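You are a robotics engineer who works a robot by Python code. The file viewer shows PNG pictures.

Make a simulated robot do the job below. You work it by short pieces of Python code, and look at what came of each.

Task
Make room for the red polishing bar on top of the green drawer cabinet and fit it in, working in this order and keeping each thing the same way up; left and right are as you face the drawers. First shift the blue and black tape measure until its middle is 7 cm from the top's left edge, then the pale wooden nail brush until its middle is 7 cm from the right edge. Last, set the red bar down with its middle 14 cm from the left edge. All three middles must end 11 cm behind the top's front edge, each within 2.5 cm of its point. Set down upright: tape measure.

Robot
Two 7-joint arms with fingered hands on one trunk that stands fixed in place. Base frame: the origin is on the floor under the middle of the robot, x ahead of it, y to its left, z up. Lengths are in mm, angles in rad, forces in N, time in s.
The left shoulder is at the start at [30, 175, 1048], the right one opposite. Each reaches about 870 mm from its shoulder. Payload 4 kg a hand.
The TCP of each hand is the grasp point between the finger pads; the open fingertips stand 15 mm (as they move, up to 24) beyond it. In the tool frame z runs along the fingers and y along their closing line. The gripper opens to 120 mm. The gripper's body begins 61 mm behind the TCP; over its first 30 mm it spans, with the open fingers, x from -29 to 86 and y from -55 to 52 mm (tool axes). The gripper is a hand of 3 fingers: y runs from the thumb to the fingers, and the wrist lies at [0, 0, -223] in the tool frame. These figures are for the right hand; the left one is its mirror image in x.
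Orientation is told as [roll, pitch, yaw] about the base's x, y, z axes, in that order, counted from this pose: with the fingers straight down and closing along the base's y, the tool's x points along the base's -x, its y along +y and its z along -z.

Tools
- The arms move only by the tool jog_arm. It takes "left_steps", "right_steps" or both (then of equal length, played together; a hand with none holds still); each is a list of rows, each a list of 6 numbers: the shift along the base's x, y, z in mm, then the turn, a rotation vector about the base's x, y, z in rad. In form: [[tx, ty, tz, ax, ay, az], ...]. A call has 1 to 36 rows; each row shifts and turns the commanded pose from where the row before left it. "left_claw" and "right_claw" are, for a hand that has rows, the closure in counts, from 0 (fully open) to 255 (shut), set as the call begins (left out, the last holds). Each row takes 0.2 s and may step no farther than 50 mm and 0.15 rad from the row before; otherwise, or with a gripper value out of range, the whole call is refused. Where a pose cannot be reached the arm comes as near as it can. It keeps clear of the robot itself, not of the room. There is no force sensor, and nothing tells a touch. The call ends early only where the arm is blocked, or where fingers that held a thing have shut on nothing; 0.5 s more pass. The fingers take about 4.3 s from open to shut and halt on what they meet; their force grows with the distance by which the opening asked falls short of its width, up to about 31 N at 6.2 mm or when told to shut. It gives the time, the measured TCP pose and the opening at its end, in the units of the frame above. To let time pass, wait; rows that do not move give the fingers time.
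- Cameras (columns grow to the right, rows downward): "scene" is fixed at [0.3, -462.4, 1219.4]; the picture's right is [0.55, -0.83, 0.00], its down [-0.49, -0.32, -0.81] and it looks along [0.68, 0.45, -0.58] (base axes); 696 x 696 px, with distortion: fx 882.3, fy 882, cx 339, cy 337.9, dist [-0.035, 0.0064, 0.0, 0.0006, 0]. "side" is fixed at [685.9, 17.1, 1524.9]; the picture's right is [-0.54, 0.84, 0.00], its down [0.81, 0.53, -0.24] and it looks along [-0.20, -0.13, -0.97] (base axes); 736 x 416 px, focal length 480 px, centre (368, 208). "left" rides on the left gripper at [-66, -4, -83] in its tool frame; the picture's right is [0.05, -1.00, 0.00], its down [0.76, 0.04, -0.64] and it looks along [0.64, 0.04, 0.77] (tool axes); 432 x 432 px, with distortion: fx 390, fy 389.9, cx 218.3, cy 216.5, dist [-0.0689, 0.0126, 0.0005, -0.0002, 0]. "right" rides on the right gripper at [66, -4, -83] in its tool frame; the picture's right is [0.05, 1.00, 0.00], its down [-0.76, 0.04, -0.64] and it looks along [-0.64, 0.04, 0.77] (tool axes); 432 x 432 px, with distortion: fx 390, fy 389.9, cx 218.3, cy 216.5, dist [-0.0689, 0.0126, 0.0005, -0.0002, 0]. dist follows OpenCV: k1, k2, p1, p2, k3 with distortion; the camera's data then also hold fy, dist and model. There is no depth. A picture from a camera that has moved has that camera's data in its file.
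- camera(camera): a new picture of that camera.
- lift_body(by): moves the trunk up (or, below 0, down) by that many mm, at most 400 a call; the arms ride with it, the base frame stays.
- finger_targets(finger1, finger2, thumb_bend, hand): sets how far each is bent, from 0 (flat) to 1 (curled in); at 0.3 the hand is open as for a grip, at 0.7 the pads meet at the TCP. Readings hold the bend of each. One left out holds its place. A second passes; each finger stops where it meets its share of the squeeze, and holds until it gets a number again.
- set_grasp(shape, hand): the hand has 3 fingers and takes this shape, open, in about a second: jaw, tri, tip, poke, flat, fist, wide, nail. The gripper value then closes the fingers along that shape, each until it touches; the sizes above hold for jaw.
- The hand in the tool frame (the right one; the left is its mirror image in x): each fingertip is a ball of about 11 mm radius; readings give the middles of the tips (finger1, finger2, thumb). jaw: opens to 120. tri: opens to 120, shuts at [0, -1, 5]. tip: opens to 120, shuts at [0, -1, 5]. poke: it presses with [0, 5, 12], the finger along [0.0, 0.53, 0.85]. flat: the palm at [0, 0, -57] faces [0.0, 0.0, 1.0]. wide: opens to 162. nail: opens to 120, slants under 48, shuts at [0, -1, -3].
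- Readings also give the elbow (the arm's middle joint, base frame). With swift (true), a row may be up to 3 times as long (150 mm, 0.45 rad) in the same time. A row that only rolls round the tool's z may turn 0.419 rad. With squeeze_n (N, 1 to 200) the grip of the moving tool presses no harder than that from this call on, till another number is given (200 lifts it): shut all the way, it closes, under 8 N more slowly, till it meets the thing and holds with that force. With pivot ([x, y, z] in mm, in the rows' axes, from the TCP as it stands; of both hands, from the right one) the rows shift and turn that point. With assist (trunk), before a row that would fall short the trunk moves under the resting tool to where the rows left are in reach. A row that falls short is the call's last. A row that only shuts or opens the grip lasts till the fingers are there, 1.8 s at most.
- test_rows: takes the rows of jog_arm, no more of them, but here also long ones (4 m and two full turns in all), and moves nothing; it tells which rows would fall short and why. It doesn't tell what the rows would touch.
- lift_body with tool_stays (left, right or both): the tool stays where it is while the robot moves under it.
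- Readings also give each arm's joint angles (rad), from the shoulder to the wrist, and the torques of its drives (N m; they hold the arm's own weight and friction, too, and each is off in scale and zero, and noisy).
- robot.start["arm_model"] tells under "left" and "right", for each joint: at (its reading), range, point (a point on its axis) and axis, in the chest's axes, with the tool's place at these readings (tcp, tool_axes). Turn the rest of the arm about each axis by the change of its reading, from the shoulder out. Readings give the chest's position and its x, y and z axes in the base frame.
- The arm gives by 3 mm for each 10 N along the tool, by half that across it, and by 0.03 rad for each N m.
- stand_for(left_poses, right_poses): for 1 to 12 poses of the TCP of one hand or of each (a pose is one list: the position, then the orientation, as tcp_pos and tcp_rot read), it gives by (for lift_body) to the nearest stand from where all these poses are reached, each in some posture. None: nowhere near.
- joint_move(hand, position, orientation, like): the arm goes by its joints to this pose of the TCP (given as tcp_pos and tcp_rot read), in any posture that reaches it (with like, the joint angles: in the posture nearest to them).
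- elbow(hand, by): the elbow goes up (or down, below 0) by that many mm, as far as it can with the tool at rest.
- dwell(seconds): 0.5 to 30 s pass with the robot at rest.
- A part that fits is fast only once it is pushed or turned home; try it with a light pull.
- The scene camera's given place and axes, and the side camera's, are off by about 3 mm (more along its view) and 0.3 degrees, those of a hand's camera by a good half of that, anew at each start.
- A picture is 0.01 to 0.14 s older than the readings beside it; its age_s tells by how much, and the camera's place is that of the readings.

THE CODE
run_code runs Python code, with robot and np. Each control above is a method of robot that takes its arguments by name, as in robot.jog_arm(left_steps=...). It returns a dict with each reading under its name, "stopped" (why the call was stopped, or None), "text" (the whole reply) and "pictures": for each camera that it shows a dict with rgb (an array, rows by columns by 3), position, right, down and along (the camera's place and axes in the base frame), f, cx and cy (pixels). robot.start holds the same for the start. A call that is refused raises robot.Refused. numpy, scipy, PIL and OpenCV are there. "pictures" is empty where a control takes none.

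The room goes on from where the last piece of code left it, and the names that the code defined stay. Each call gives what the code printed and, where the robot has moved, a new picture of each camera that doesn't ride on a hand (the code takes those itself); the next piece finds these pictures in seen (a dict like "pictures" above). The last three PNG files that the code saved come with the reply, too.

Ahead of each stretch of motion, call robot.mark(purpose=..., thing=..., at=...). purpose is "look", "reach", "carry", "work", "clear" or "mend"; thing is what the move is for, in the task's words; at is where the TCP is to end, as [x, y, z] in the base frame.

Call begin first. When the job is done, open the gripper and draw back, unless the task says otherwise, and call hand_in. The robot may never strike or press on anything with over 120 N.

Request:
begin()

```text
The code runs in /workdir/runs/start0.
time: 0.0
left_tcp_pos: [572.4, 17.9, 872.9]
left_tcp_rot: [0.0, 0.002, 0.0]
left_width: 119.8
left_shape: jaw
left_bend: [0.3, 0.3, 0.3]
left_fingertips: [[-15.2, 70.6, 4.9], [14.3, 71.1, 4.7], [0.6, -71.6, 2.7]]
left_joint angles: [-0.4, 1.011, -0.197, 1.218, -0.197, 1.03, 1.967]
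left_joint torques: [-6.5, -22.32, 1.75, -5.04, -0.07, -0.08, -0.36]
left_elbow: [311.1, 119.3, 1224.6]
right_tcp_pos: [460.7, -356.8, 875.4]
right_tcp_rot: [0.001, 0.0, -0.002]
right_width: 120.2
right_shape: jaw
right_bend: [0.3, 0.3, 0.3]
right_fingertips: [[15.4, 70.6, 4.8], [-15.6, 69.6, 4.7], [0.4, -72.5, 2.6]]
right_joint angles: [0.326, 0.511, -0.019, 1.731, -0.442, 0.827, -1.623]
right_joint torques: [-5.56, -14.3, 1.9, -3.91, -0.07, 0.04, 0.06]
right_elbow: [214.2, -329.9, 1282.8]
trunk travel left (down, up): [-110.0, 430.0]
chest position: [0.4, -0.7, 1047.4]
chest axes: [[1.0, -0.0004, -0.0004], [0.0004, 1.0, 0.0], [0.0004, 0.0, 1.0]]
at 0 s; pictures: scene, side
```

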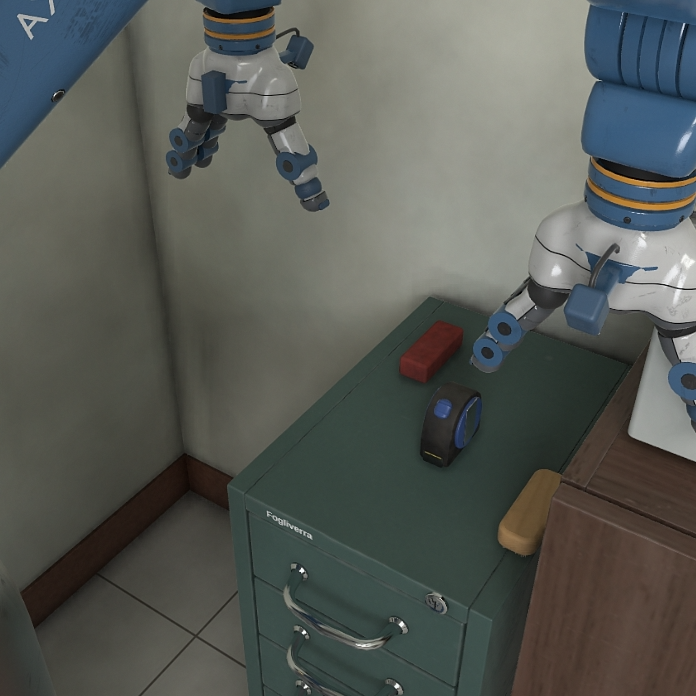

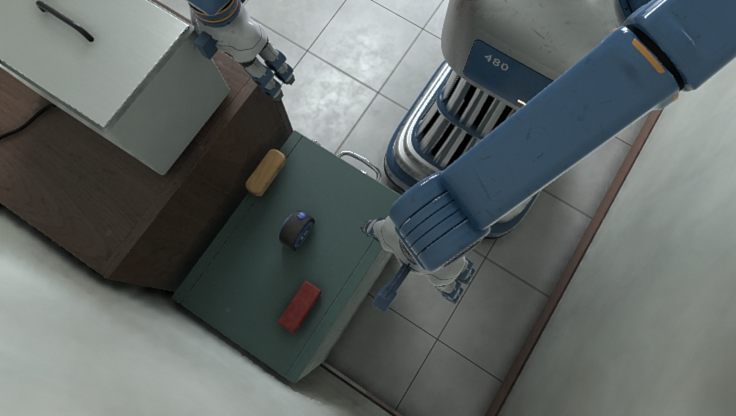

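```python
from PIL import Image
import cv2
print(robot.start.keys())
P={}
for c in ['scene','side','left','right']:
    r=robot.camera(camera=c)
    p=r['pictures'][c]; P[c]=p
    print(c,{k:v for k,v in p.items() if k!='rgb'})
def up(p,box,s,name):
    im=Image.fromarray(p['rgb']).crop(box)
    im=im.resize((im.width*s,im.height*s),Image.BICUBIC); im.save(name)
up(P['left'],(0,0,432,432),2,'l.png')
up(P['right'],(0,0,432,432),2,'r.png')
up(P['side'],(150,110,430,400),4,'s.png')
print(robot.start['arm_model'])
```

```text
dict_keys(['stopped', 'text', 'time', 'left_tcp_pos', 'left_tcp_rot', 'left_width', 'left_shape', 'left_bend', 'left_fingertips', 'left_joint angles', 'left_joint torques', 'left_elbow', 'right_tcp_pos', 'right_tcp_rot', 'right_width', 'right_shape', 'right_bend', 'right_fingertips', 'right_joint angles', 'right_joint torques', 'right_elbow', 'trunk travel left (down, up)', 'chest position', 'chest axes', 'pictures', 'arm_model'])
scene {'position': array([ 3.0000e-01, -4.6240e+02,  1.2194e+03]), 'right': array([ 0.554 , -0.8325,  0.    ]), 'down': array([-0.4871, -0.3241, -0.811 ]), 'along': array([ 0.6752,  0.4493, -0.585 ]), 'f': 882.3, 'cx': 339.0, 'cy': 337.9, 'fy': 882.0, 'dist': array([-0.035 ,  0.0064,  0.    ,  0.0006,  0.    ]), 'model': 'radial', 'age_s': 0.041}
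side {'position': array([ 685.9,   17.1, 1524.9]), 'right': array([-0.5448,  0.8385,  0.    ]), 'down': array([ 0.8137,  0.5287, -0.2418]), 'along': array([-0.2028, -0.1317, -0.9703]), 'f': 479.8, 'cx': 368.0, 'cy': 208.0, 'age_s': 0.033}
left {'position': array([639.6,  14.5, 957.3]), 'right': array([-0.0548, -0.9985,  0.0013]), 'down': array([-0.7632,  0.0427,  0.6447]), 'along': array([-0.6437,  0.0345, -0.7645]), 'f': 390.0, 'cx': 218.3, 'cy': 216.5, 'fy': 389.9, 'dist': array([-0.0689,  0.0126,  0.0005, -0.0002,  0.    ]), 'model': 'radial', 'age_s': 0.029}
right {'position': array([ 394.5, -360.9,  958.3]), 'right': array([-5.270e-02,  9.986e-01,  2.000e-04]), 'down': array([0.7653, 0.0403, 0.6424]), 'along': array([ 0.6415,  0.0341, -0.7664]), 'f': 390.0, 'cx': 218.3, 'cy': 216.5, 'fy': 389.9, 'dist': array([-0.0689,  0.0126,  0.0005, -0.0002,  0.    ]), 'model': 'radial', 'age_s': 0.032}
{'left': {'at': [-0.4002, 1.01142, -0.19722, 1.21824, -0.1967, 1.03027, 1.96716], 'range': [[-2.25147, 2.25147], [-1.46608, 2.05949], [-2.56563, 2.56563], [0.03491, 2.56563], [-2.86234, 2.86234], [-2.00713, 2.00713], [-3.00197, 3.00197]], 'point': [[29.6, 120.2, -150.1], [29.5, 175.0, 0.2], [107.4, 162.2, 61.3], [309.3, 121.4, 176.1], [406.5, 88.3, 155.8], [571.8, 19.1, 48.4], [571.8, 19.1, -21.6]], 'axis': [[-0.0004, 0.3429, 0.9394], [0.3897, 0.8652, -0.3157], [-0.7804, 0.1281, -0.6121], [0.2863, 0.9434, -0.1675], [-0.7912, 0.3313, 0.514], [0.3863, 0.9224, 0.0001], [-0.0006, 0.0001, 1.0]], 'slides': [False, False, False, False, False, False, False], 'tcp': [571.9, 19.1, -174.1], 'tool_axes': [[-1.0, 0.0003, -0.0006], [0.0003, 1.0, -0.0001], [0.0006, -0.0001, -1.0]]}, 'right': {'at': [0.32568, 0.51138, -0.01955, 1.73224, -0.44104, 0.82659, -1.62263], 'range': [[-2.25147, 2.25147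], [-1.46608, 2.05949], [-2.56563, 2.56563], [0.03491, 2.56563], [-2.86234, 2.86234], [-2.00713, 2.00713], [-3.00197, 3.00197]], 'point': [[29.6, -120.1, -150.1], [29.5, -175.0, 0.2], [75.8, -219.5, 76.7], [213.2, -327.4, 234.8], [306.7, -347.7, 192.3], [460.2, -355.8, 50.8], [460.3, -355.8, -19.2]], 'axis': [[0.0004, 0.3429, -0.9394], [0.3198, 0.89, 0.325], [0.4633, -0.4461, 0.7657], [0.3359, 0.888, 0.314], [0.735, -0.0386, -0.677], [0.0524, 0.9986, -0.0001], [0.0005, -0.0002, -1.0]], 'slides': [False, False, False, False, False, False, False], 'tcp': [460.4, -355.8, -171.8], 'tool_axes': [[-1.0, 0.0005, -0.0005], [0.0005, 1.0, -0.0002], [0.0005, -0.0002, -1.0]]}}
at 0 s; pictures: l.png, r.png, s.png
```

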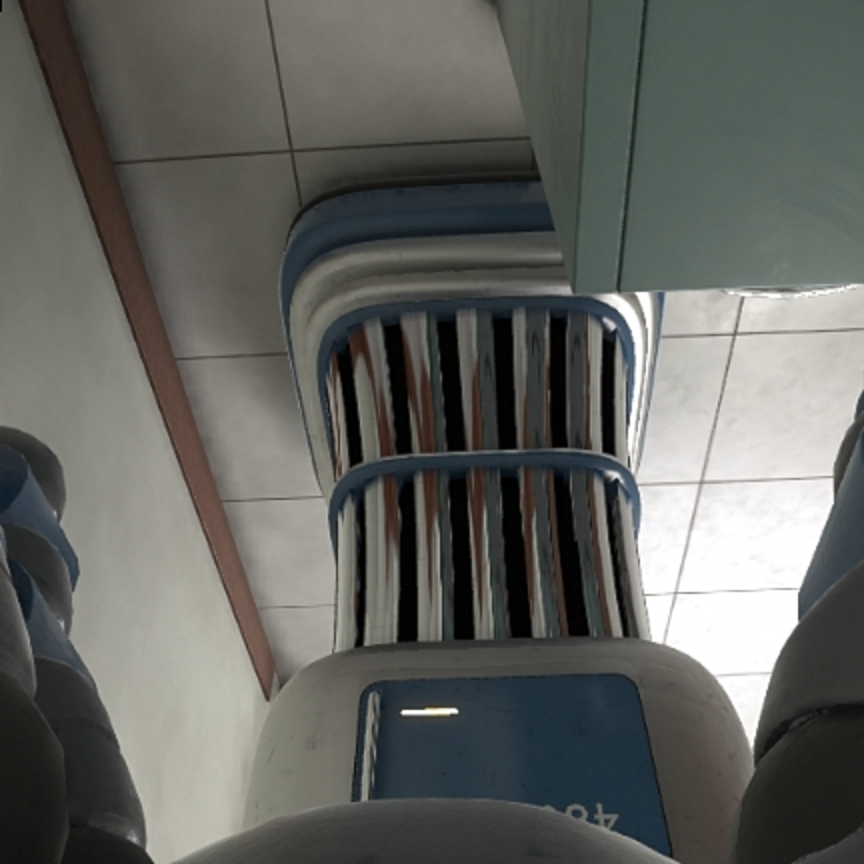

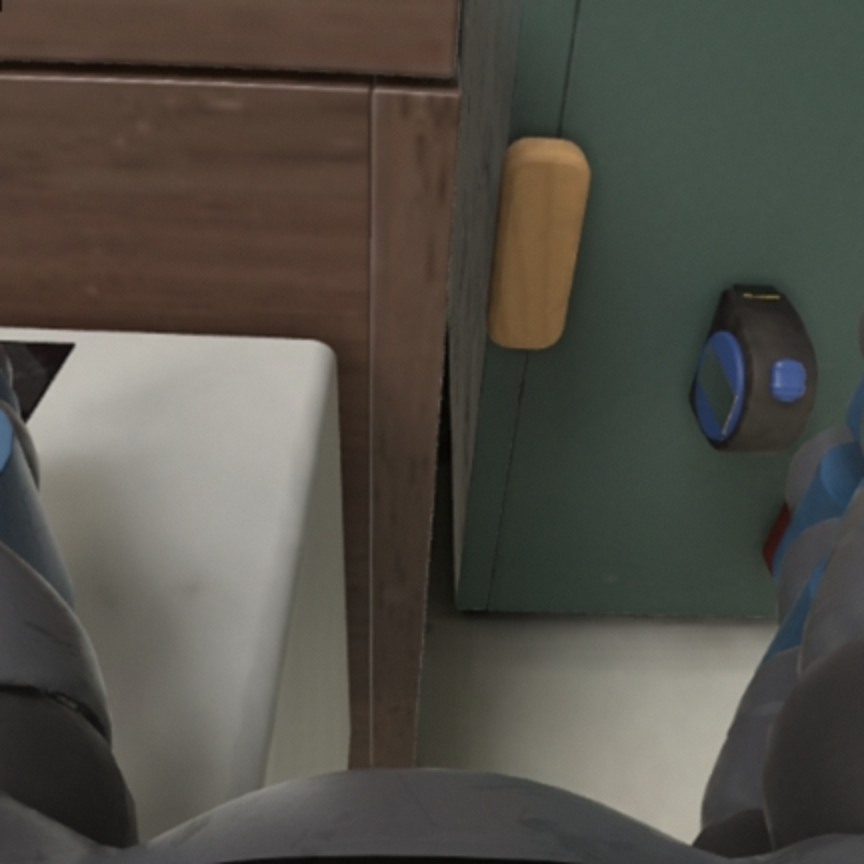

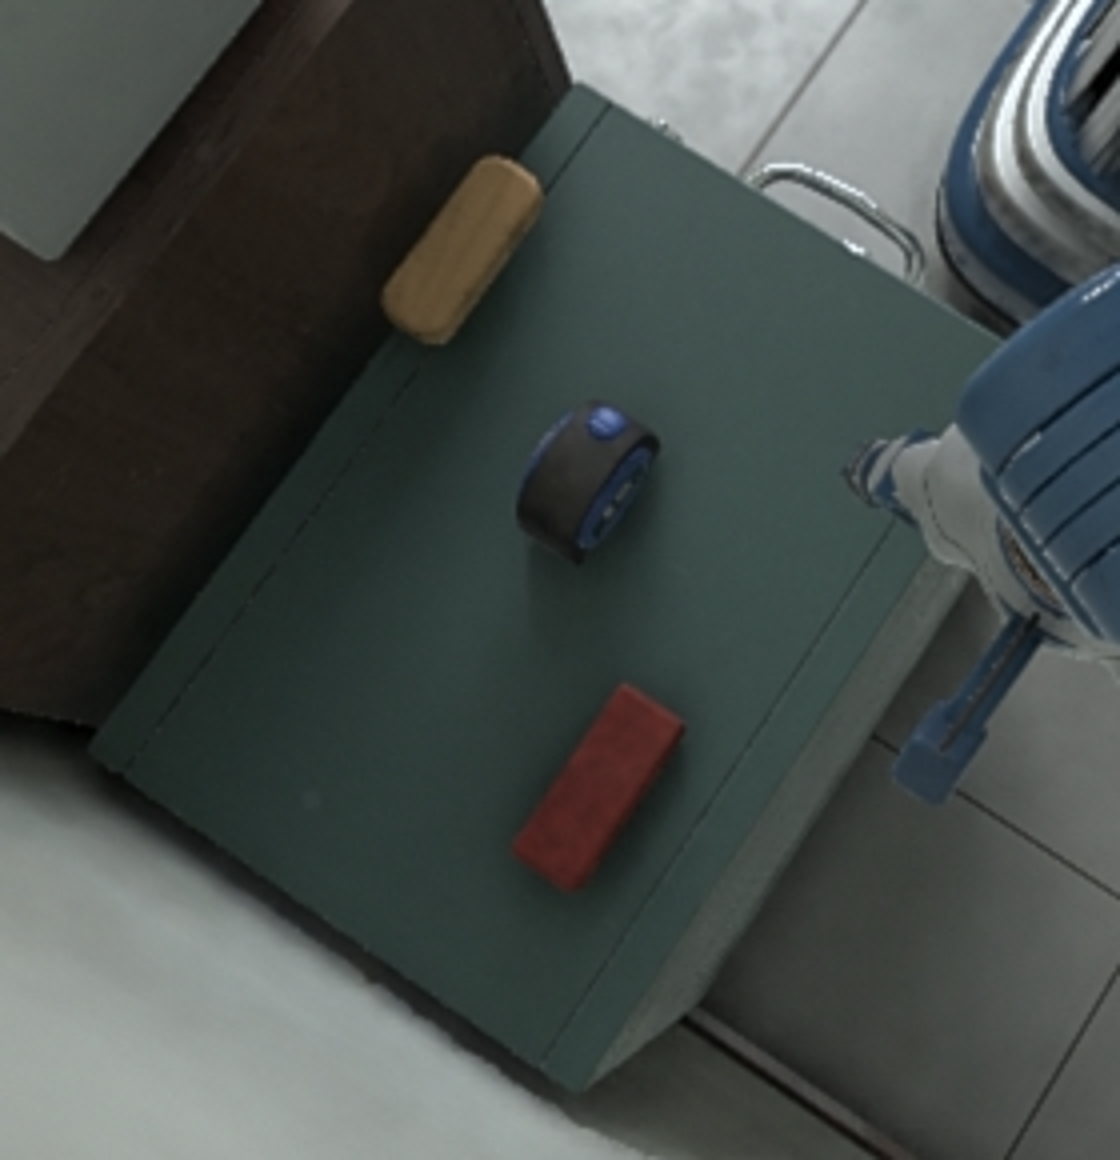

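```python
def avg(c,n=6):
    a=[robot.camera(camera=c)['pictures'][c] for i in range(n)]
    p=dict(a[0]); p['rgb']=np.mean([x['rgb'].astype(float) for x in a],0).round().astype(np.uint8); return p
for c in ['scene','side','left','right']: P[c]=avg(c,4)
def up(p,box,s,name,g=1.0):
    a=(255*(p['rgb']/255.)**g).astype(np.uint8)
    im=Image.fromarray(a).crop(box)
    im=im.resize((im.width*s,im.height*s),Image.BICUBIC); im.save(name)
up(P['scene'],(380,280,650,500),4,'a.png',0.7)
up(P['scene'],(210,440,600,696),3,'b.png',0.7)
up(P['right'],(200,0,432,330),4,'c.png',0.7)
```

```text
at 0 s; pictures: a.png, b.png, c.png
```

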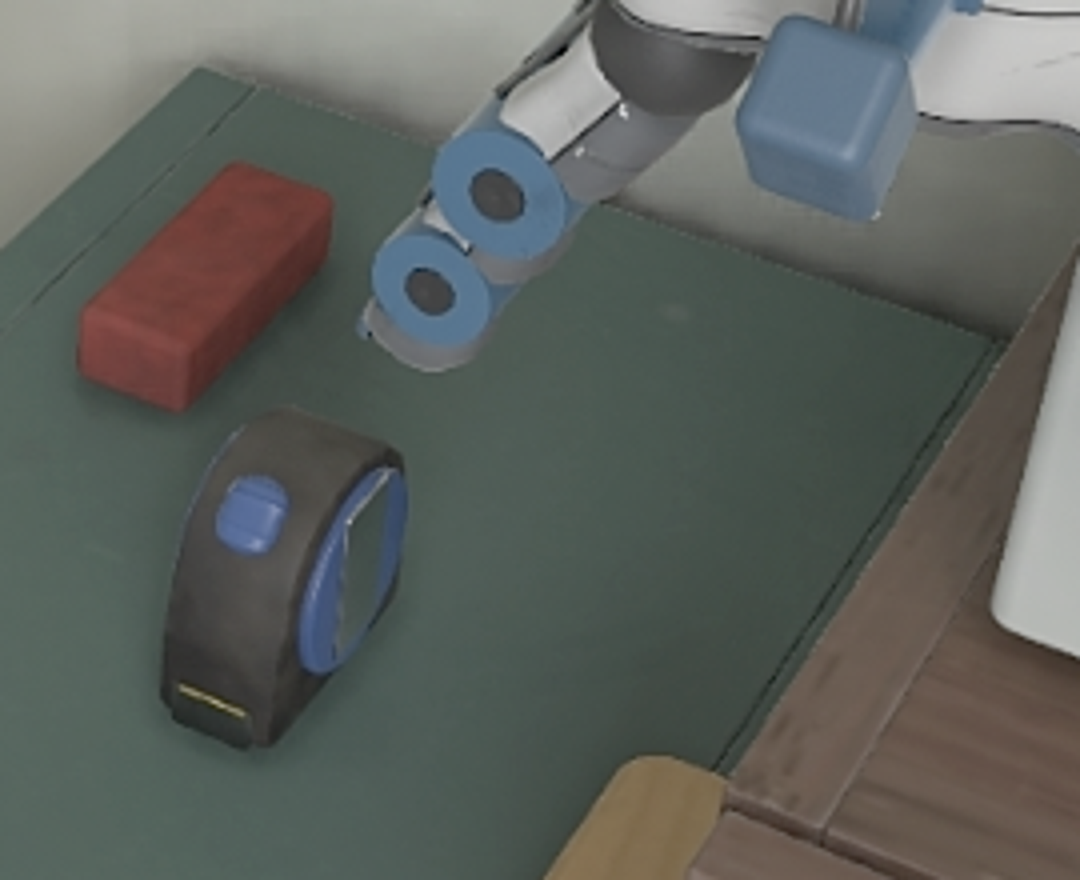

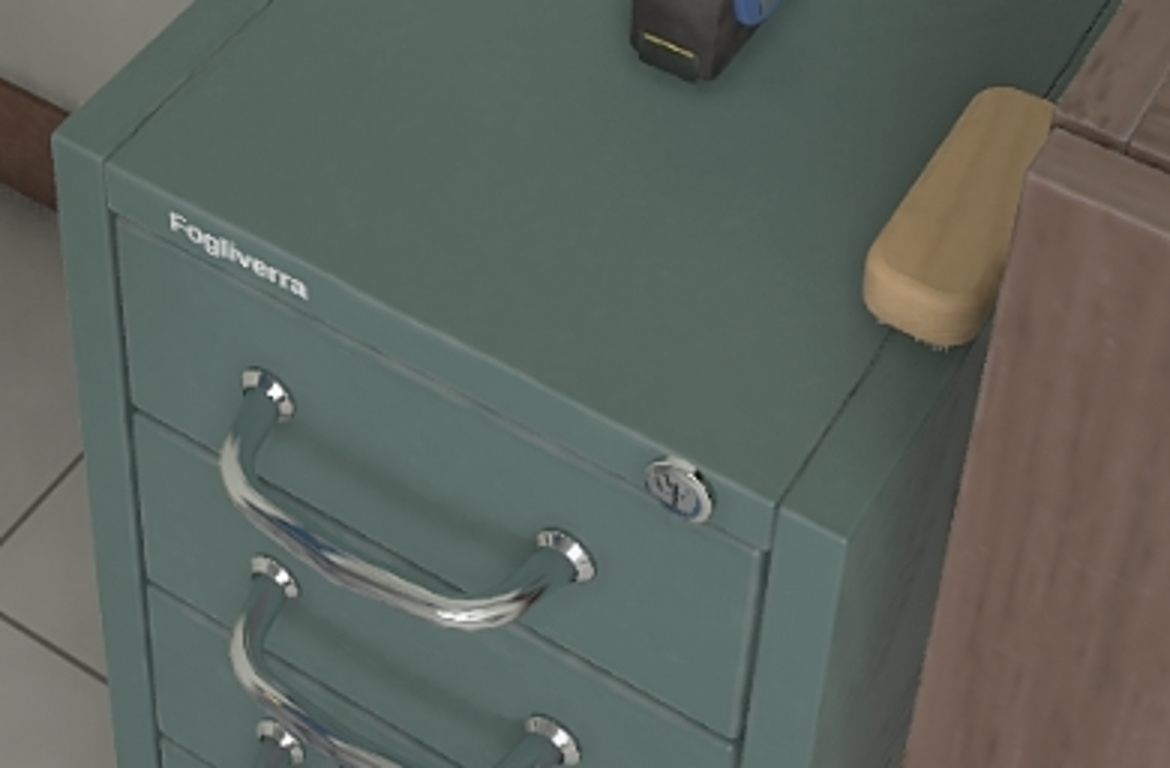

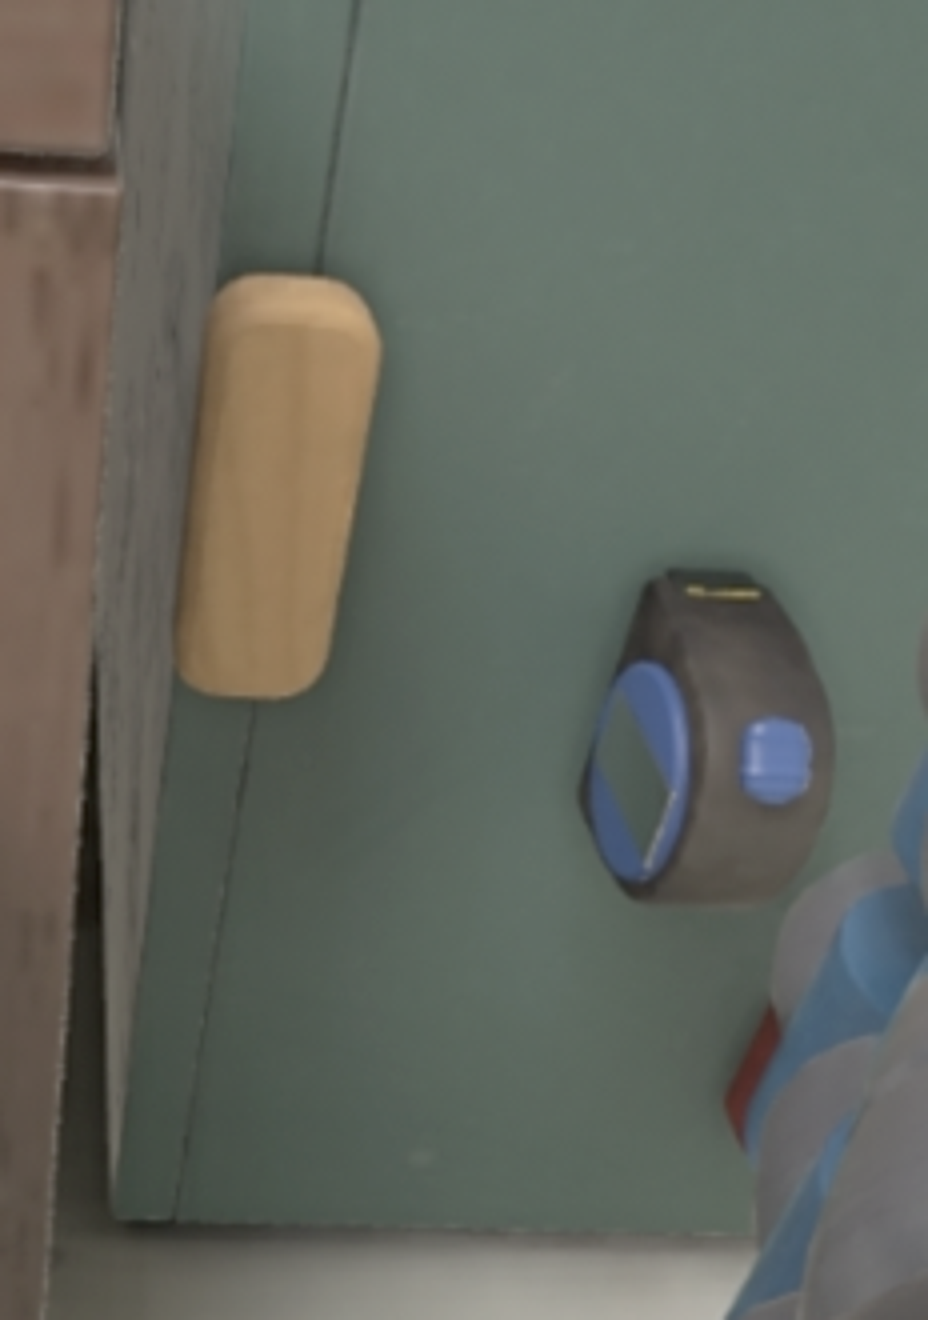

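```python
def K(p): return np.array([[p['f'],0,p['cx']],[0,p.get('fy',p['f']),p['cy']],[0,0,1.]])
def Rm(p): return np.array([p['right'],p['down'],p['along']])
def ray(p,uv):
    d=np.array(p.get('dist',np.zeros(5)),float)
    x=cv2.undistortPoints(np.array([[uv]],float),K(p),d)[0,0]
    v=Rm(p).T@np.array([x[0],x[1],1]); return np.array(p['position'],float),v/np.linalg.norm(v)
def proj(p,X):
    X=np.atleast_2d(np.array(X,float)); Y=(X-p['position'])@Rm(p).T
    d=np.array(p.get('dist',np.zeros(5)),float)
    return cv2.projectPoints(Y,np.zeros(3),np.zeros(3),K(p),d)[0][:,0]
def tri(obs):
    A=np.zeros((3,3));b=np.zeros(3)
    for p,uv in obs:
        o,v=ray(p,uv);M=np.eye(3)-np.outer(v,v);A+=M;b+=M@o
    X=np.linalg.solve(A,b)
    return X.round(1),[ (proj(p,X)[0]-uv).round(1) for p,uv in obs]
def onz(p,uv,z):
    o,v=ray(p,uv); return (o+v*(z-o[2])/v[2]).round(1)
def cr(x0,y0,s): return lambda u,v:(x0+(u+.5)/s-.5,y0+(v+.5)/s-.5)
A=cr(380,280,4);B=cr(210,440,3);C=cr(200,0,4);S=cr(150,110,4);L=cr(0,0,2)
sc,si,le,ri=[P[k] for k in ['scene','side','left','right']]
print('FR',tri([(sc,B(846,541)),(si,S(579,81))]))
print('FRseam',tri([(sc,B(778,505)),(si,S(612,102))]))
print('FL',tri([(sc,B(53,135)),(le,L(575,293))]))
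print('FLseam',tri([(sc,B(104,161)),(le,L(617,292))]))
print('BL',tri([(sc,A(198,66)),(si,S(578,1094))]))
print('BLseam',tri([(sc,A(257,86)),(si,S(541,1067))]))
print('BR',tri([(ri,C(113,1219)),(si,S(88,750))]))
print('BRseam',tri([(ri,C(174,1220)),(si,S(122,773)),(sc,A(997,339))]))
print('spot',tri([(ri,C(421,1157)),(si,S(311,800)),(sc,A(676,312))]))
print('button',tri([(ri,C(780,760)),(si,S(604,419)),(sc,A(252,510))]))
print('yellow',tri([(ri,C(688,591)),(sc,A(245,714))]),tri([(ri,C(759,594)),(sc,A(180,688))]))
print('red',tri([(sc,A(83,316)),(si,S(685,722))]),tri([(sc,A(186,347)),(si,S(624,683))]),tri([(sc,A(332,195)),(si,S(513,850))]),tri([(sc,A(235,162)),(si,S(573,891))]))
print('wood corner',tri([(sc,B(1057,120)),(ri,C(117,180))]))
```

```text
FR (array([ 439.7, -320.1,  616.2]), [array([ 1.3, -0.2]), array([0.6, 0. ])])
FRseam (array([ 440. , -299.5,  616.3]), [array([ 1.3, -0.1]), array([0.6, 0. ])])
FL (array([439.5, -43.3, 615.9]), [array([0.7, 0. ]), array([-0.6,  0.4])])
FLseam (array([439.3, -64.2, 616.4]), [array([0.8, 0. ]), array([-0.7,  0.4])])
BL (array([839.2, -41. , 612.2]), [array([ 0.4, -0.1]), array([0.3, 0. ])])
BLseam (array([839. , -61.8, 612.4]), [array([ 0.2, -0.1]), array([0.1, 0. ])])
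BR (array([ 840. , -321.9,  616.7]), [array([ 1.3, -0.7]), array([-1.1, -0.2])])
BRseam (array([ 838.9, -300.3,  615.9]), [array([ 1.4, -1.5]), array([ 0.1, -0. ]), array([ 2.3, -1.3])])
spot (array([ 801.2, -219.3,  615.2]), [array([ 1.4, -1.6]), array([-0. ,  0.1]), array([ 2.2, -1.2])])
button (array([ 585.9, -192.6,  680.2]), [array([ 1.3, -1.6]), array([0.3, 0.3]), array([ 2.1, -0.8])])
yellow (array([ 580.7, -196.6,  618.9]), [array([0.8, 0.3]), array([0.6, 0.5])]) (array([ 580.6, -178.2,  618.4]), [array([0.5, 0.2]), array([0.3, 0.3])])
red (array([677.4, -91.8, 636.7]), [array([-0.5, -0. ]), array([-0.3, -0. ])]) (array([ 677.7, -124.3,  639.8]), [array([ 0.1, -0.1]), array([ 0.1, -0. ])]) (array([ 766. , -123.5,  637.7]), [array([ 0.5, -0.1]), array([0.3, 0. ])]) (array([766.3, -91.3, 636.6]), [array([-0.1, -0.1]), array([-0.,  0.])])
wood corner (array([ 441.2, -352.6,  791.8]), [array([2.2, 0.3]), array([ 3.5, -0.9])])
at 0 s; pictures: none, as the robot has not moved
```

```python
def ortho(p,z,x0,x1,y0,y1,s=4,g=0.7):
    xs=np.arange(x1,x0,-1/s); ys=np.arange(y1,y0,-1/s)
    X,Y=np.meshgrid(xs,ys,indexing='ij')
    uv=proj(p,np.c_[X.ravel(),Y.ravel(),np.full(X.size,z)]).reshape(*X.shape,2).astype(np.float32)
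    a=(255*(p['rgb']/255.)**g).astype(np.uint8)
    im=cv2.remap(a,uv[...,0],uv[...,1],cv2.INTER_CUBIC).copy()
    for x in range(int(np.ceil(x0/20)*20),int(x1),20):
        r=int((x1-x)*s); cv2.line(im,(0,r),(im.shape[1],r),(255,255,255),1); cv2.putText(im,str(x),(0,r-2),0,0.4,(255,255,0))
    for y in range(int(np.ceil(y0/20)*20),int(y1),20):
        c=int((y1-y)*s); cv2.line(im,(c,0),(c,im.shape[0]),(255,255,255),1); cv2.putText(im,str(y),(c+2,12),0,0.4,(255,255,0))
    return im
rows=[np.hstack([ortho(p,z,490,620,-350,-260) for p in (sc,si,ri)]) for z in (640,646)]
Image.fromarray(np.vstack(rows)).save('a.png')
print('tape')
for uv in [(270,745),(160,705),(248,750),(172,718),(395,592)]: print(onz(sc,A(*uv),615.5))
for uv in [(648,583),(668,570),(748,572),(578,803)]: print(onz(ri,C(*uv),615.5))
print('clip',tri([(ri,C(674,793)),(sc,A(349,521))]),tri([(ri,C(646,869)),(sc,A(391,471))]),tri([(ri,C(620,688)),(sc,A(337,660))]))
R2=cr(0,0,2)
print('white box',tri([(ri,R2(330,345)),(sc,A(997,622))]))
up(P['side'],(0,0,330,300),3,'b.png',0.6)
up(P['side'],(235,140,335,260),9,'c.png',0.6)
```

```text
tape
[ 578.1 -204.5  615.5]
[ 575.5 -175.2  615.5]
[ 573.6 -200.9  615.5]
[ 573.1 -180.   615.5]
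[ 645.5 -204.9  615.5]
[ 580.6 -206.7  615.5]
[ 576.7 -202.7  615.5]
[ 575.9 -182.1  615.5]
[ 650.6 -206.6  615.5]
clip (array([ 610.3, -205.3,  664. ]), [array([0.5, 0.3]), array([0.4, 0.4])]) (array([ 636.6, -203.8,  660.9]), [array([0.4, 0.2]), array([0.3, 0.3])]) (array([ 609.4, -206.7,  620. ]), [array([0.5, 0.2]), array([0.4, 0.3])])
white box (array([ 494.6, -378.7,  806.3]), [array([ 3.6, -2.8]), array([ 3., -1.])])
at 0 s; pictures: a.png, b.png, c.png
```

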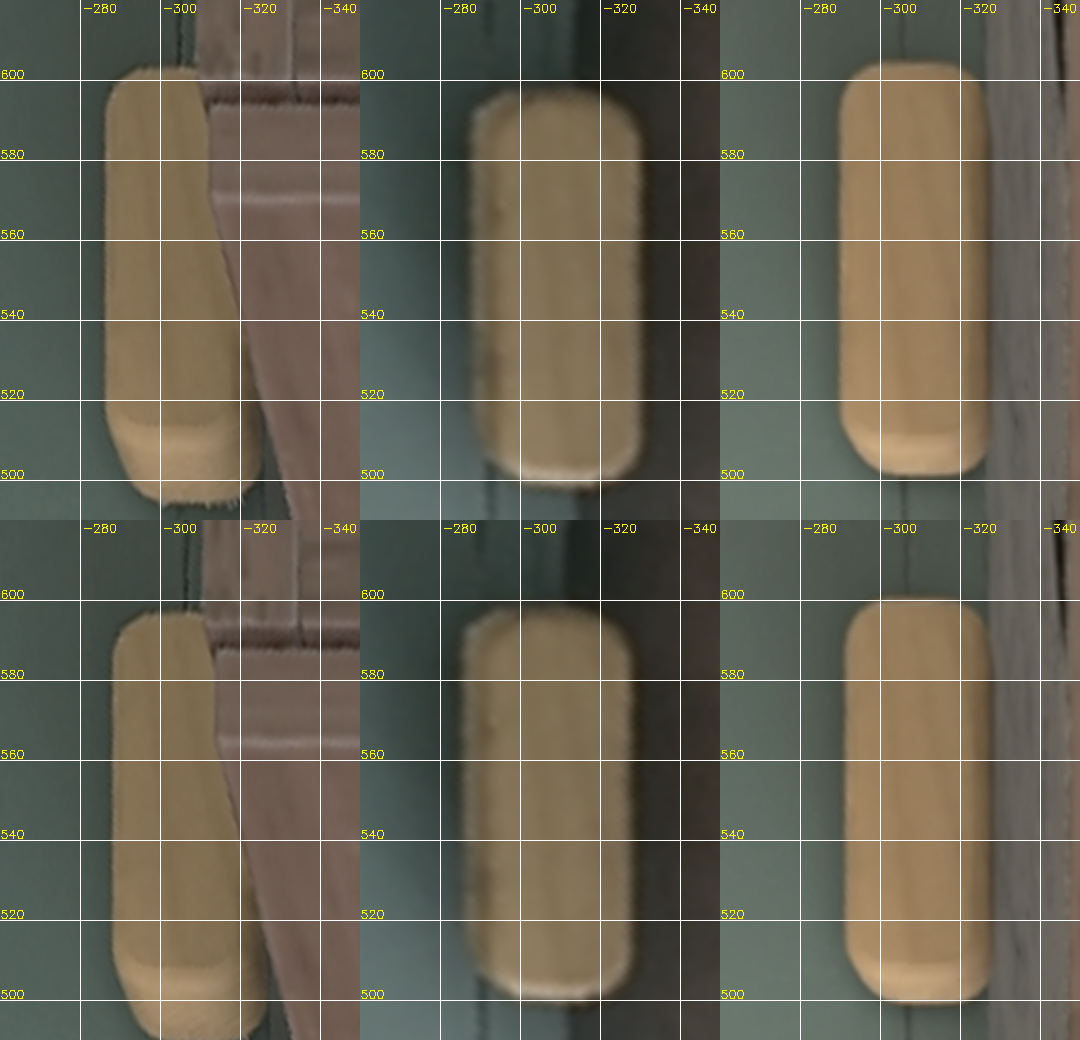

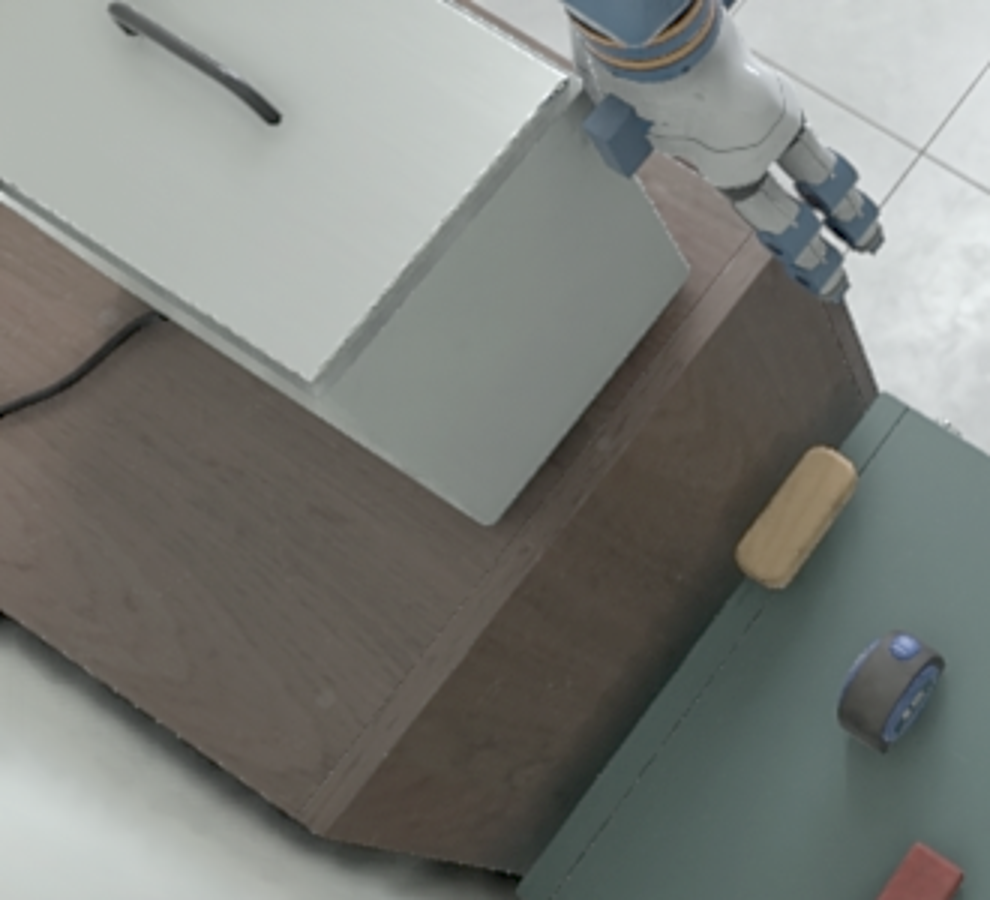

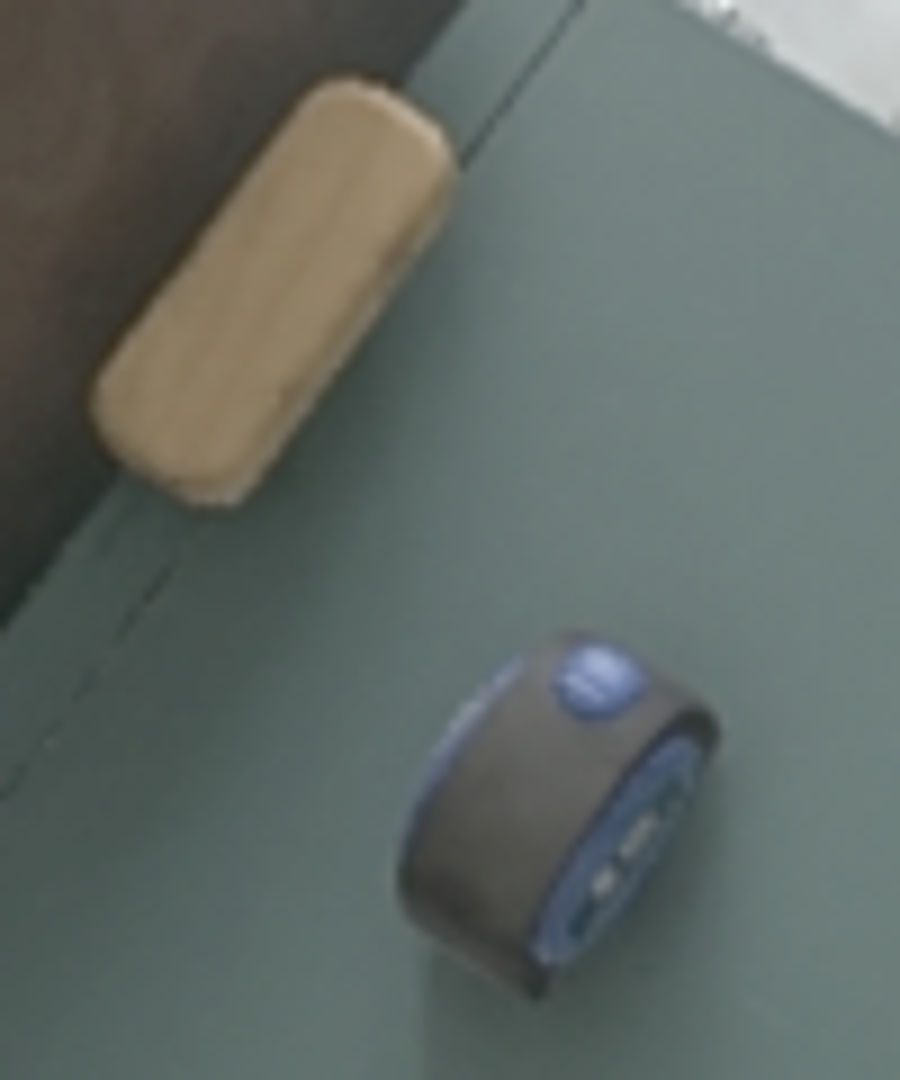

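```python
from scipy.optimize import least_squares
from scipy.spatial.transform import Rotation as Rot
obs={'FR':[('scene',B(846,541)),('side',S(579,81))],
'FRs':[('scene',B(778,505)),('side',S(612,102))],
'FL':[('scene',B(53,135)),('left',L(575,293))],
'FLs':[('scene',B(104,161)),('left',L(617,292))],
'BL':[('scene',A(198,66)),('side',S(578,1094))],
'BLs':[('scene',A(257,86)),('side',S(541,1067))],
'BR':[('right',C(113,1219)),('side',S(88,750))],
'BRs':[('right',C(174,1220)),('side',S(122,773)),('scene',A(997,339))],
'spot':[('right',C(421,1157)),('side',S(311,800)),('scene',A(676,312))],
'btn':[('right',C(780,760)),('side',S(604,419)),('scene',A(252,510))],
'y1':[('right',C(688,591)),('scene',A(245,714))],'y2':[('right',C(759,594)),('scene',A(180,688))],
'c1':[('right',C(674,793)),('scene',A(349,521))],'c2':[('right',C(646,869)),('scene',A(391,471))]}
names=list(obs); cams=['scene','side','left','right']
def adj(p,d):
    q=dict(p);R=Rot.from_rotvec(d[3:]).as_matrix();q['position']=p['position']+d[:3]
    for k in('right','down','along'):q[k]=R@p[k]
    return q
X0=np.array([tri([(P[c],uv) for c,uv in obs[n]])[0] for n in names])
def res(v):
    D=v[:24].reshape(4,6);X=v[24:-1].reshape(-1,3);zt=v[-1];r=[]
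    Q={c:adj(P[c],D[i]) for i,c in enumerate(cams)}
    for i,c in enumerate(cams):
        s=1 if i<2 else .6
        r+=list(D[i,:3]/(2.5*s))+list(D[i,3:]/(0.004*s))
    for j,n in enumerate(names):
        for c,uv in obs[n]: r+=list((proj(Q[c],X[j])[0]-uv)/0.5)
        if j<9:r.append((X[j,2]-zt)/0.3)
    return np.array(r)
so=least_squares(res,np.r_[np.zeros(24),X0.ravel(),616],x_scale='jac')
D=so.x[:24].reshape(4,6);print(D.round(4),so.cost,so.x[-1])
for n,x in zip(names,so.x[24:-1].reshape(-1,3)):print(n,x.round(1))
Q={c:adj(P[c],D[i]) for i,c in enumerate(cams)}
sc,si,le,ri=[Q[k] for k in cams]
def onp(p,uv,ax,val):
    o,v=ray(p,uv); return (o+v*(val-o[ax])/v[ax]).round(1)
print('red',tri([(sc,A(83,316)),(si,S(685,722))]),tri([(sc,A(186,347)),(si,S(624,683))]),tri([(sc,A(332,195)),(si,S(513,850))]),tri([(sc,A(235,162)),(si,S(573,891))]))
zt=so.x[-1]
print('red bottom',[onz(sc,A(*u),zt) for u in [(79,372),(182,412),(326,260)]])
S3=cr(0,0,3)
print('wood',tri([(sc,B(1057,120)),(ri,C(117,180))]),tri([(sc,A(823,833)),(ri,L(371,88)),(si,S3(753,232))]))
print('box',tri([(ri,L(330,345)),(sc,A(997,622)),(si,S3(688,270))]))
print('left wall',onz(le,L(110,163),0),onz(le,L(220,500),0),onz(sc,(188,490),0))
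print('finger joints',[onp(sc,A(*u),0,432) for u in [(497,194),(430,291)]],onp(sc,A(675,35),0,445.5))
up(P['scene'],(140,0,360,230),4,'a.png',0.7)
up(P['scene'],(440,0,696,450),2,'b.png',0.7)
up(P['side'],(170,0,310,120),7,'c.png',0.7)
```

```text
[[-7.5160e-01 -2.3217e+00  1.1820e+00  1.7000e-03 -3.3000e-03 -9.0000e-04]
 [-1.2500e-01 -5.6070e-01 -9.2870e-01 -1.1000e-03 -9.0000e-04 -2.8000e-03]
 [ 1.3880e-01 -1.6730e-01 -5.9000e-02 -1.0000e-04 -2.0000e-04  1.0000e-04]
 [ 1.7680e-01  1.2050e+00 -3.2200e-02  1.2000e-03  6.0000e-04  8.0000e-04]] 4.207573546441733 618.3876457646624
FR [ 440.8 -320.9  618.4]
FRs [ 441.2 -300.1  618.4]
FL [441.5 -43.8 618.3]
FLs [441.2 -64.5 618.4]
BL [838.7 -43.5 618.3]
BLs [838.5 -64.2 618.3]
BR [ 838.8 -321.7  618.4]
BRs [ 838.5 -300.6  618.5]
spot [ 800.4 -219.9  618.4]
btn [ 585.8 -193.1  683. ]
y1 [ 573.2 -201.9  631.8]
y2 [ 573.1 -184.   631.3]
c1 [ 598.5 -212.4  679.7]
c2 [ 621.4 -212.1  679.1]
red (array([678.2, -93.3, 640.9]), [array([-1.1,  0. ]), array([-0.7, -0. ])]) (array([ 678.4, -125.7,  643.9]), [array([-0.6, -0. ]), array([-0.3, -0. ])]) (array([ 766.2, -125.2,  642.4]), [array([-0.3, -0. ]), array([-0.2, -0. ])]) (array([766.5, -93. , 641.4]), [array([-0.7,  0. ]), array([-0.5, -0. ])])
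red bottom [array([682.4, -92.1, 618.4]), array([ 682.6, -124.6,  618.4]), array([ 767.8, -124.9,  618.4])]
wood (array([ 440.8, -353. ,  795.1]), [array([-0.5, -0.2]), array([-0.8,  0.2])]) (array([ 445.8, -370.9,  791.1]), [array([3. , 1.9]), array([-0.9,  8.3]), array([ 2.4, -0.6])])
box (array([ 492.9, -379.1,  810.3]), [array([-1.6, -1.3]), array([-0.2, -1.1]), array([0.2, 0.2])])
left wall [302.7 444.6   0. ] [-295.9  442.5    0. ] [842.  442.1   0. ]
finger joints [array([ 432. , -301.1,  905.5]), array([ 432. , -292. ,  882.9])] [ 445.5 -320.8  934.6]
at 0 s; pictures: a.png, b.png, c.png
```

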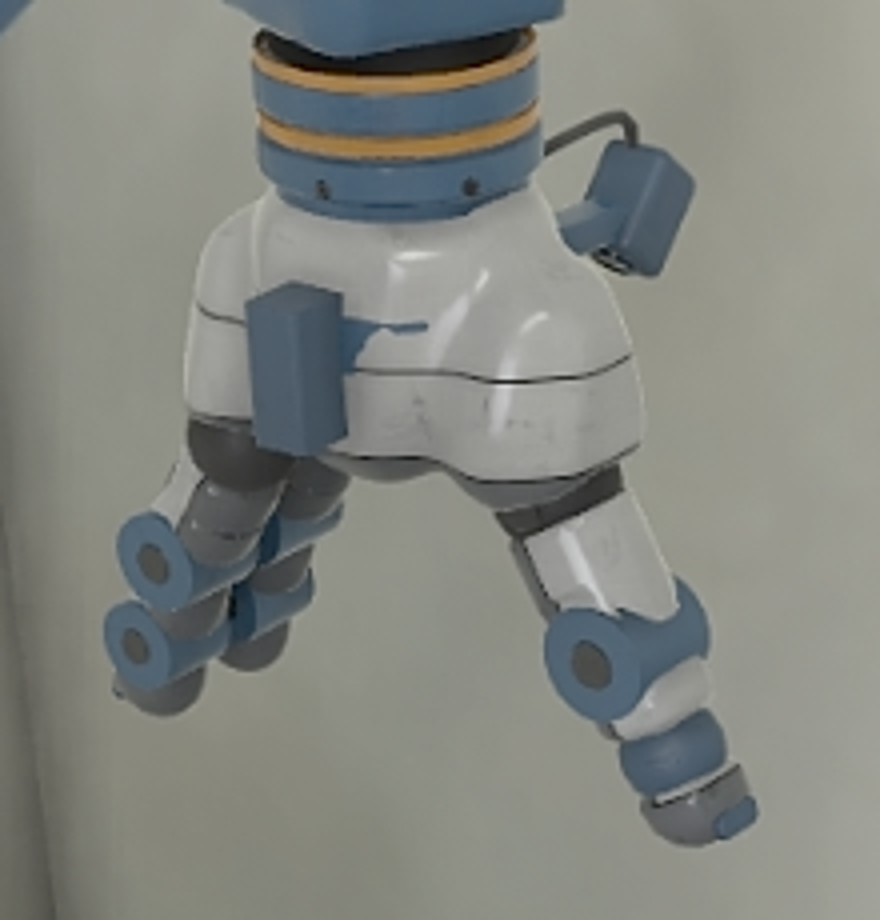

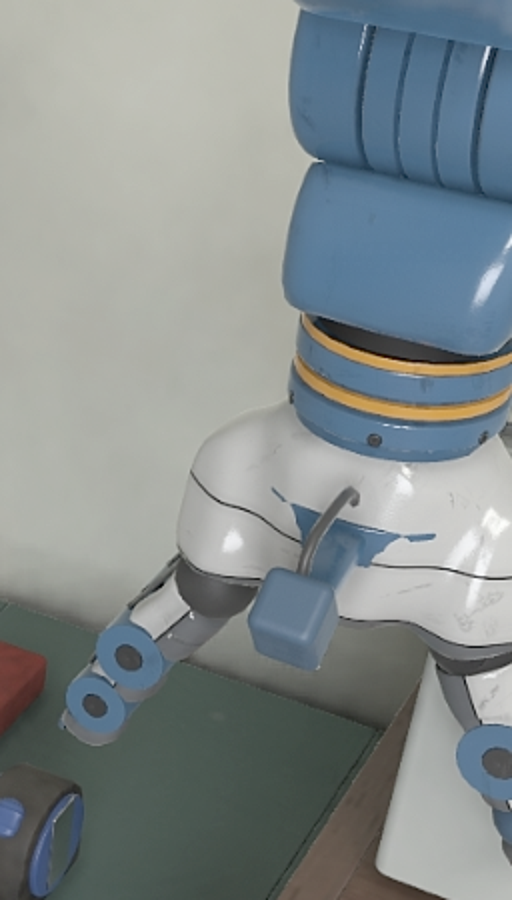

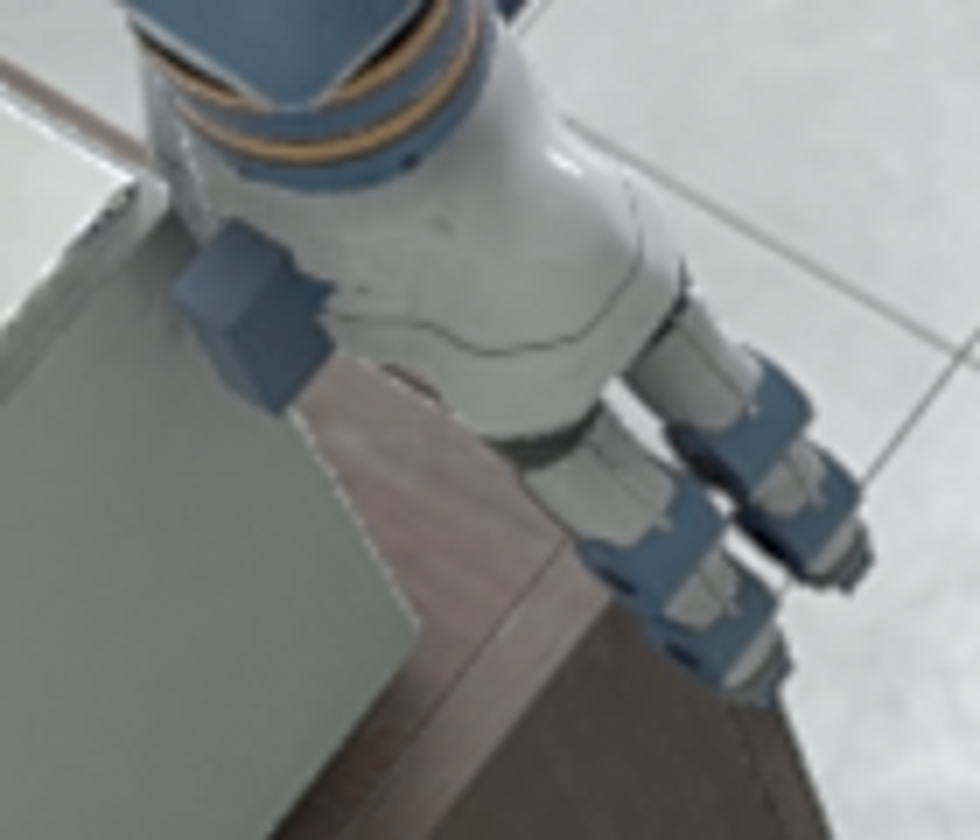

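```python
c7=cr(170,0,7); a4=cr(140,0,4)
print('blk',onp(si,c7(226,335),1,-349),onp(si,c7(170,293),1,-365),onp(si,c7(280,415),1,-349),onp(si,c7(335,345),1,-349))
print('blk L',onp(sc,a4(297,312),1,10),onp(sc,a4(247,302),1,26),onp(sc,a4(304,456),1,10))
print('ring L',onp(sc,a4(257,120),0,572.4-20),onp(sc,a4(541,120),0,572.4+20))
print('box top',onp(si,c7(160,190),1,-379),onp(si,S3(318,392),1,-379),onp(si,S3(490,525),1,-379))
print('wood back',onz(si,S3(322,835),794),onz(si,S3(770,265),794),onz(ri,L(418,760),794),onz(ri,L(445,300),794))
def Rtool(rpy): return Rot.from_euler('xyz',rpy).as_matrix()@np.diag([-1,1,-1.])
print(Rtool([0,-0.3,0]))
for th in [0.15,0.2,0.25,0.3,0.35,0.45]:
    r=robot.stand_for(right_poses=[[720,-109,635,0,-th,0]]);print(th,r['text'])
print(robot.stand_for(right_poses=[[610,-192,660,0,0,0],[550,-112,660,0,0,0],[551,-307,640,0,0,-1.57]])['text'])
```

```text
blk [ 510.4 -349.   981.7] [ 508.1 -365.   978.6] [ 509.3 -349.   953.3] [ 491.9 -349.   953.8]
blk L [530.4  10.  976.6] [533.2  26.  974.8] [528.9  10.  946.4]
ring L [ 552.4   36.4 1005.7] [ 592.4   -6.6 1002.8]
box top [ 492.5 -379.   979.7] [ 663.7 -379.   980.1] [ 665.4 -379.   809.7]
wood back [ 839.6 -355.7  794. ] [ 461.  -352.1  794. ] [ 715.5 -350.5  794. ] [ 490.  -352.4  794. ]
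[[-0.95533649  0.          0.29552021]
 [ 0.          1.          0.        ]
 [-0.29552021  0.         -0.95533649]]
0.15 by: None
0.2 by: None
0.25 by: None
0.3 by: None
0.35 by: None
0.45 by: -100.0
by: -100.0
at 0 s; pictures: scene, side
```

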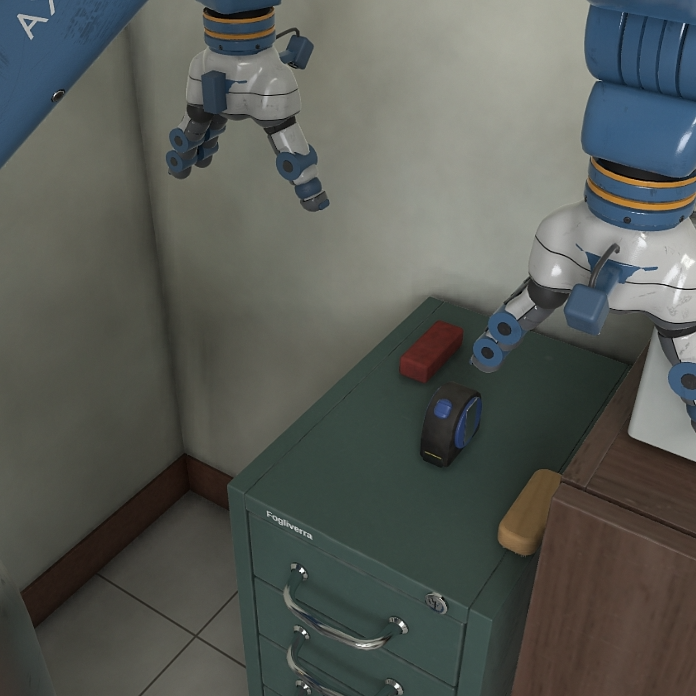

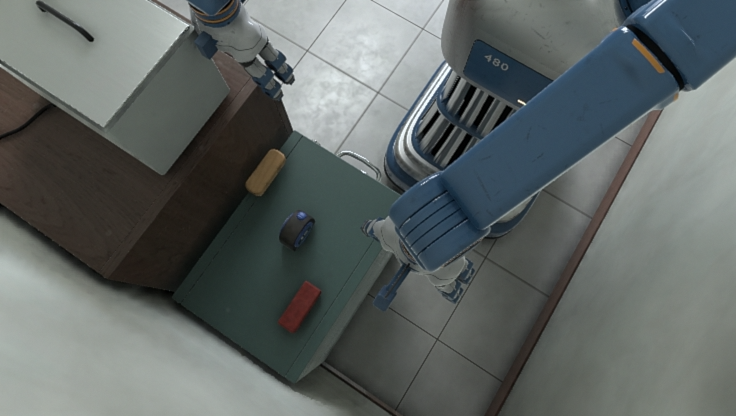

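```python
for x in [700,706,712,718]:
    for th in [0.25,0.3,0.33,0.36,0.39,0.42]:
        r=robot.stand_for(right_poses=[[x,-109,645,0,-th,0]])
        if 'None' not in r['text']: print(x,th,r['text']);break
for ps in [[610,-192,660,0,0,0],[610,-192,660,0,-0.2,0],[550,-112,660,0,0,0],[551,-307,640,0,0,-1.57]]:
    print(ps,robot.stand_for(right_poses=[ps])['text'])
print('tape')
for uv in [(270,745),(160,705),(248,750),(172,718),(395,592)]: print(onz(sc,A(*uv),zt))
for uv in [(648,583),(668,570),(748,572),(578,803)]: print(onz(ri,C(*uv),zt))
def orthoY(p,y,x0,x1,z0,z1,s=5,g=0.6):
    xs=np.arange(x0,x1,1/s); zs=np.arange(z1,z0,-1/s)
    Z,X=np.meshgrid(zs,xs,indexing='ij')
    uv=proj(p,np.c_[X.ravel(),np.full(X.size,y),Z.ravel()]).reshape(*X.shape,2).astype(np.float32)
    a=(255*(p['rgb']/255.)**g).astype(np.uint8)
    im=cv2.remap(a,uv[...,0],uv[...,1],cv2.INTER_CUBIC).copy()
    for z in range(int(np.ceil(z0/20)*20),int(z1),20):
        r=int((z1-z)*s); cv2.line(im,(0,r),(im.shape[1],r),(255,255,255),1); cv2.putText(im,str(z),(0,r-2),0,0.4,(255,255,0))
    for x in range(int(np.ceil(x0/20)*20),int(x1),20):
        c=int((x-x0)*s); cv2.line(im,(c,0),(c,im.shape[0]),(255,255,255),1); cv2.putText(im,str(x),(c+2,12),0,0.4,(255,255,0))
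    return im
Image.fromarray(np.hstack([orthoY(sc,-209,555,665,605,705,4),orthoY(ri,-209,555,665,605,705,4),orthoY(si,-176,555,665,605,705,4)])).save('a.png')
Image.fromarray(np.hstack([ortho(p,685,555,665,-235,-155) for p in (sc,ri,si)])).save('b.png')
```

```text
700 0.33 by: -100.0
706 0.36 by: -100.0
712 0.39 by: -100.0
718 0.42 by: -100.0
[610, -192, 660, 0, 0, 0] by: -100.0
[610, -192, 660, 0, -0.2, 0] by: -100.0
[550, -112, 660, 0, 0, 0] by: -100.0
[551, -307, 640, 0, 0, -1.57] by: -100.0
tape
[ 580.1 -206.1  618.4]
[ 577.6 -176.8  618.4]
[ 575.6 -202.4  618.4]
[ 575.2 -181.5  618.4]
[ 647.8 -206.4  618.4]
[ 578.9 -206.2  618.4]
[ 575.  -202.2  618.4]
[ 574.3 -181.8  618.4]
[ 648.2 -206.1  618.4]
at 0 s; pictures: scene, side, a.png, b.png
```

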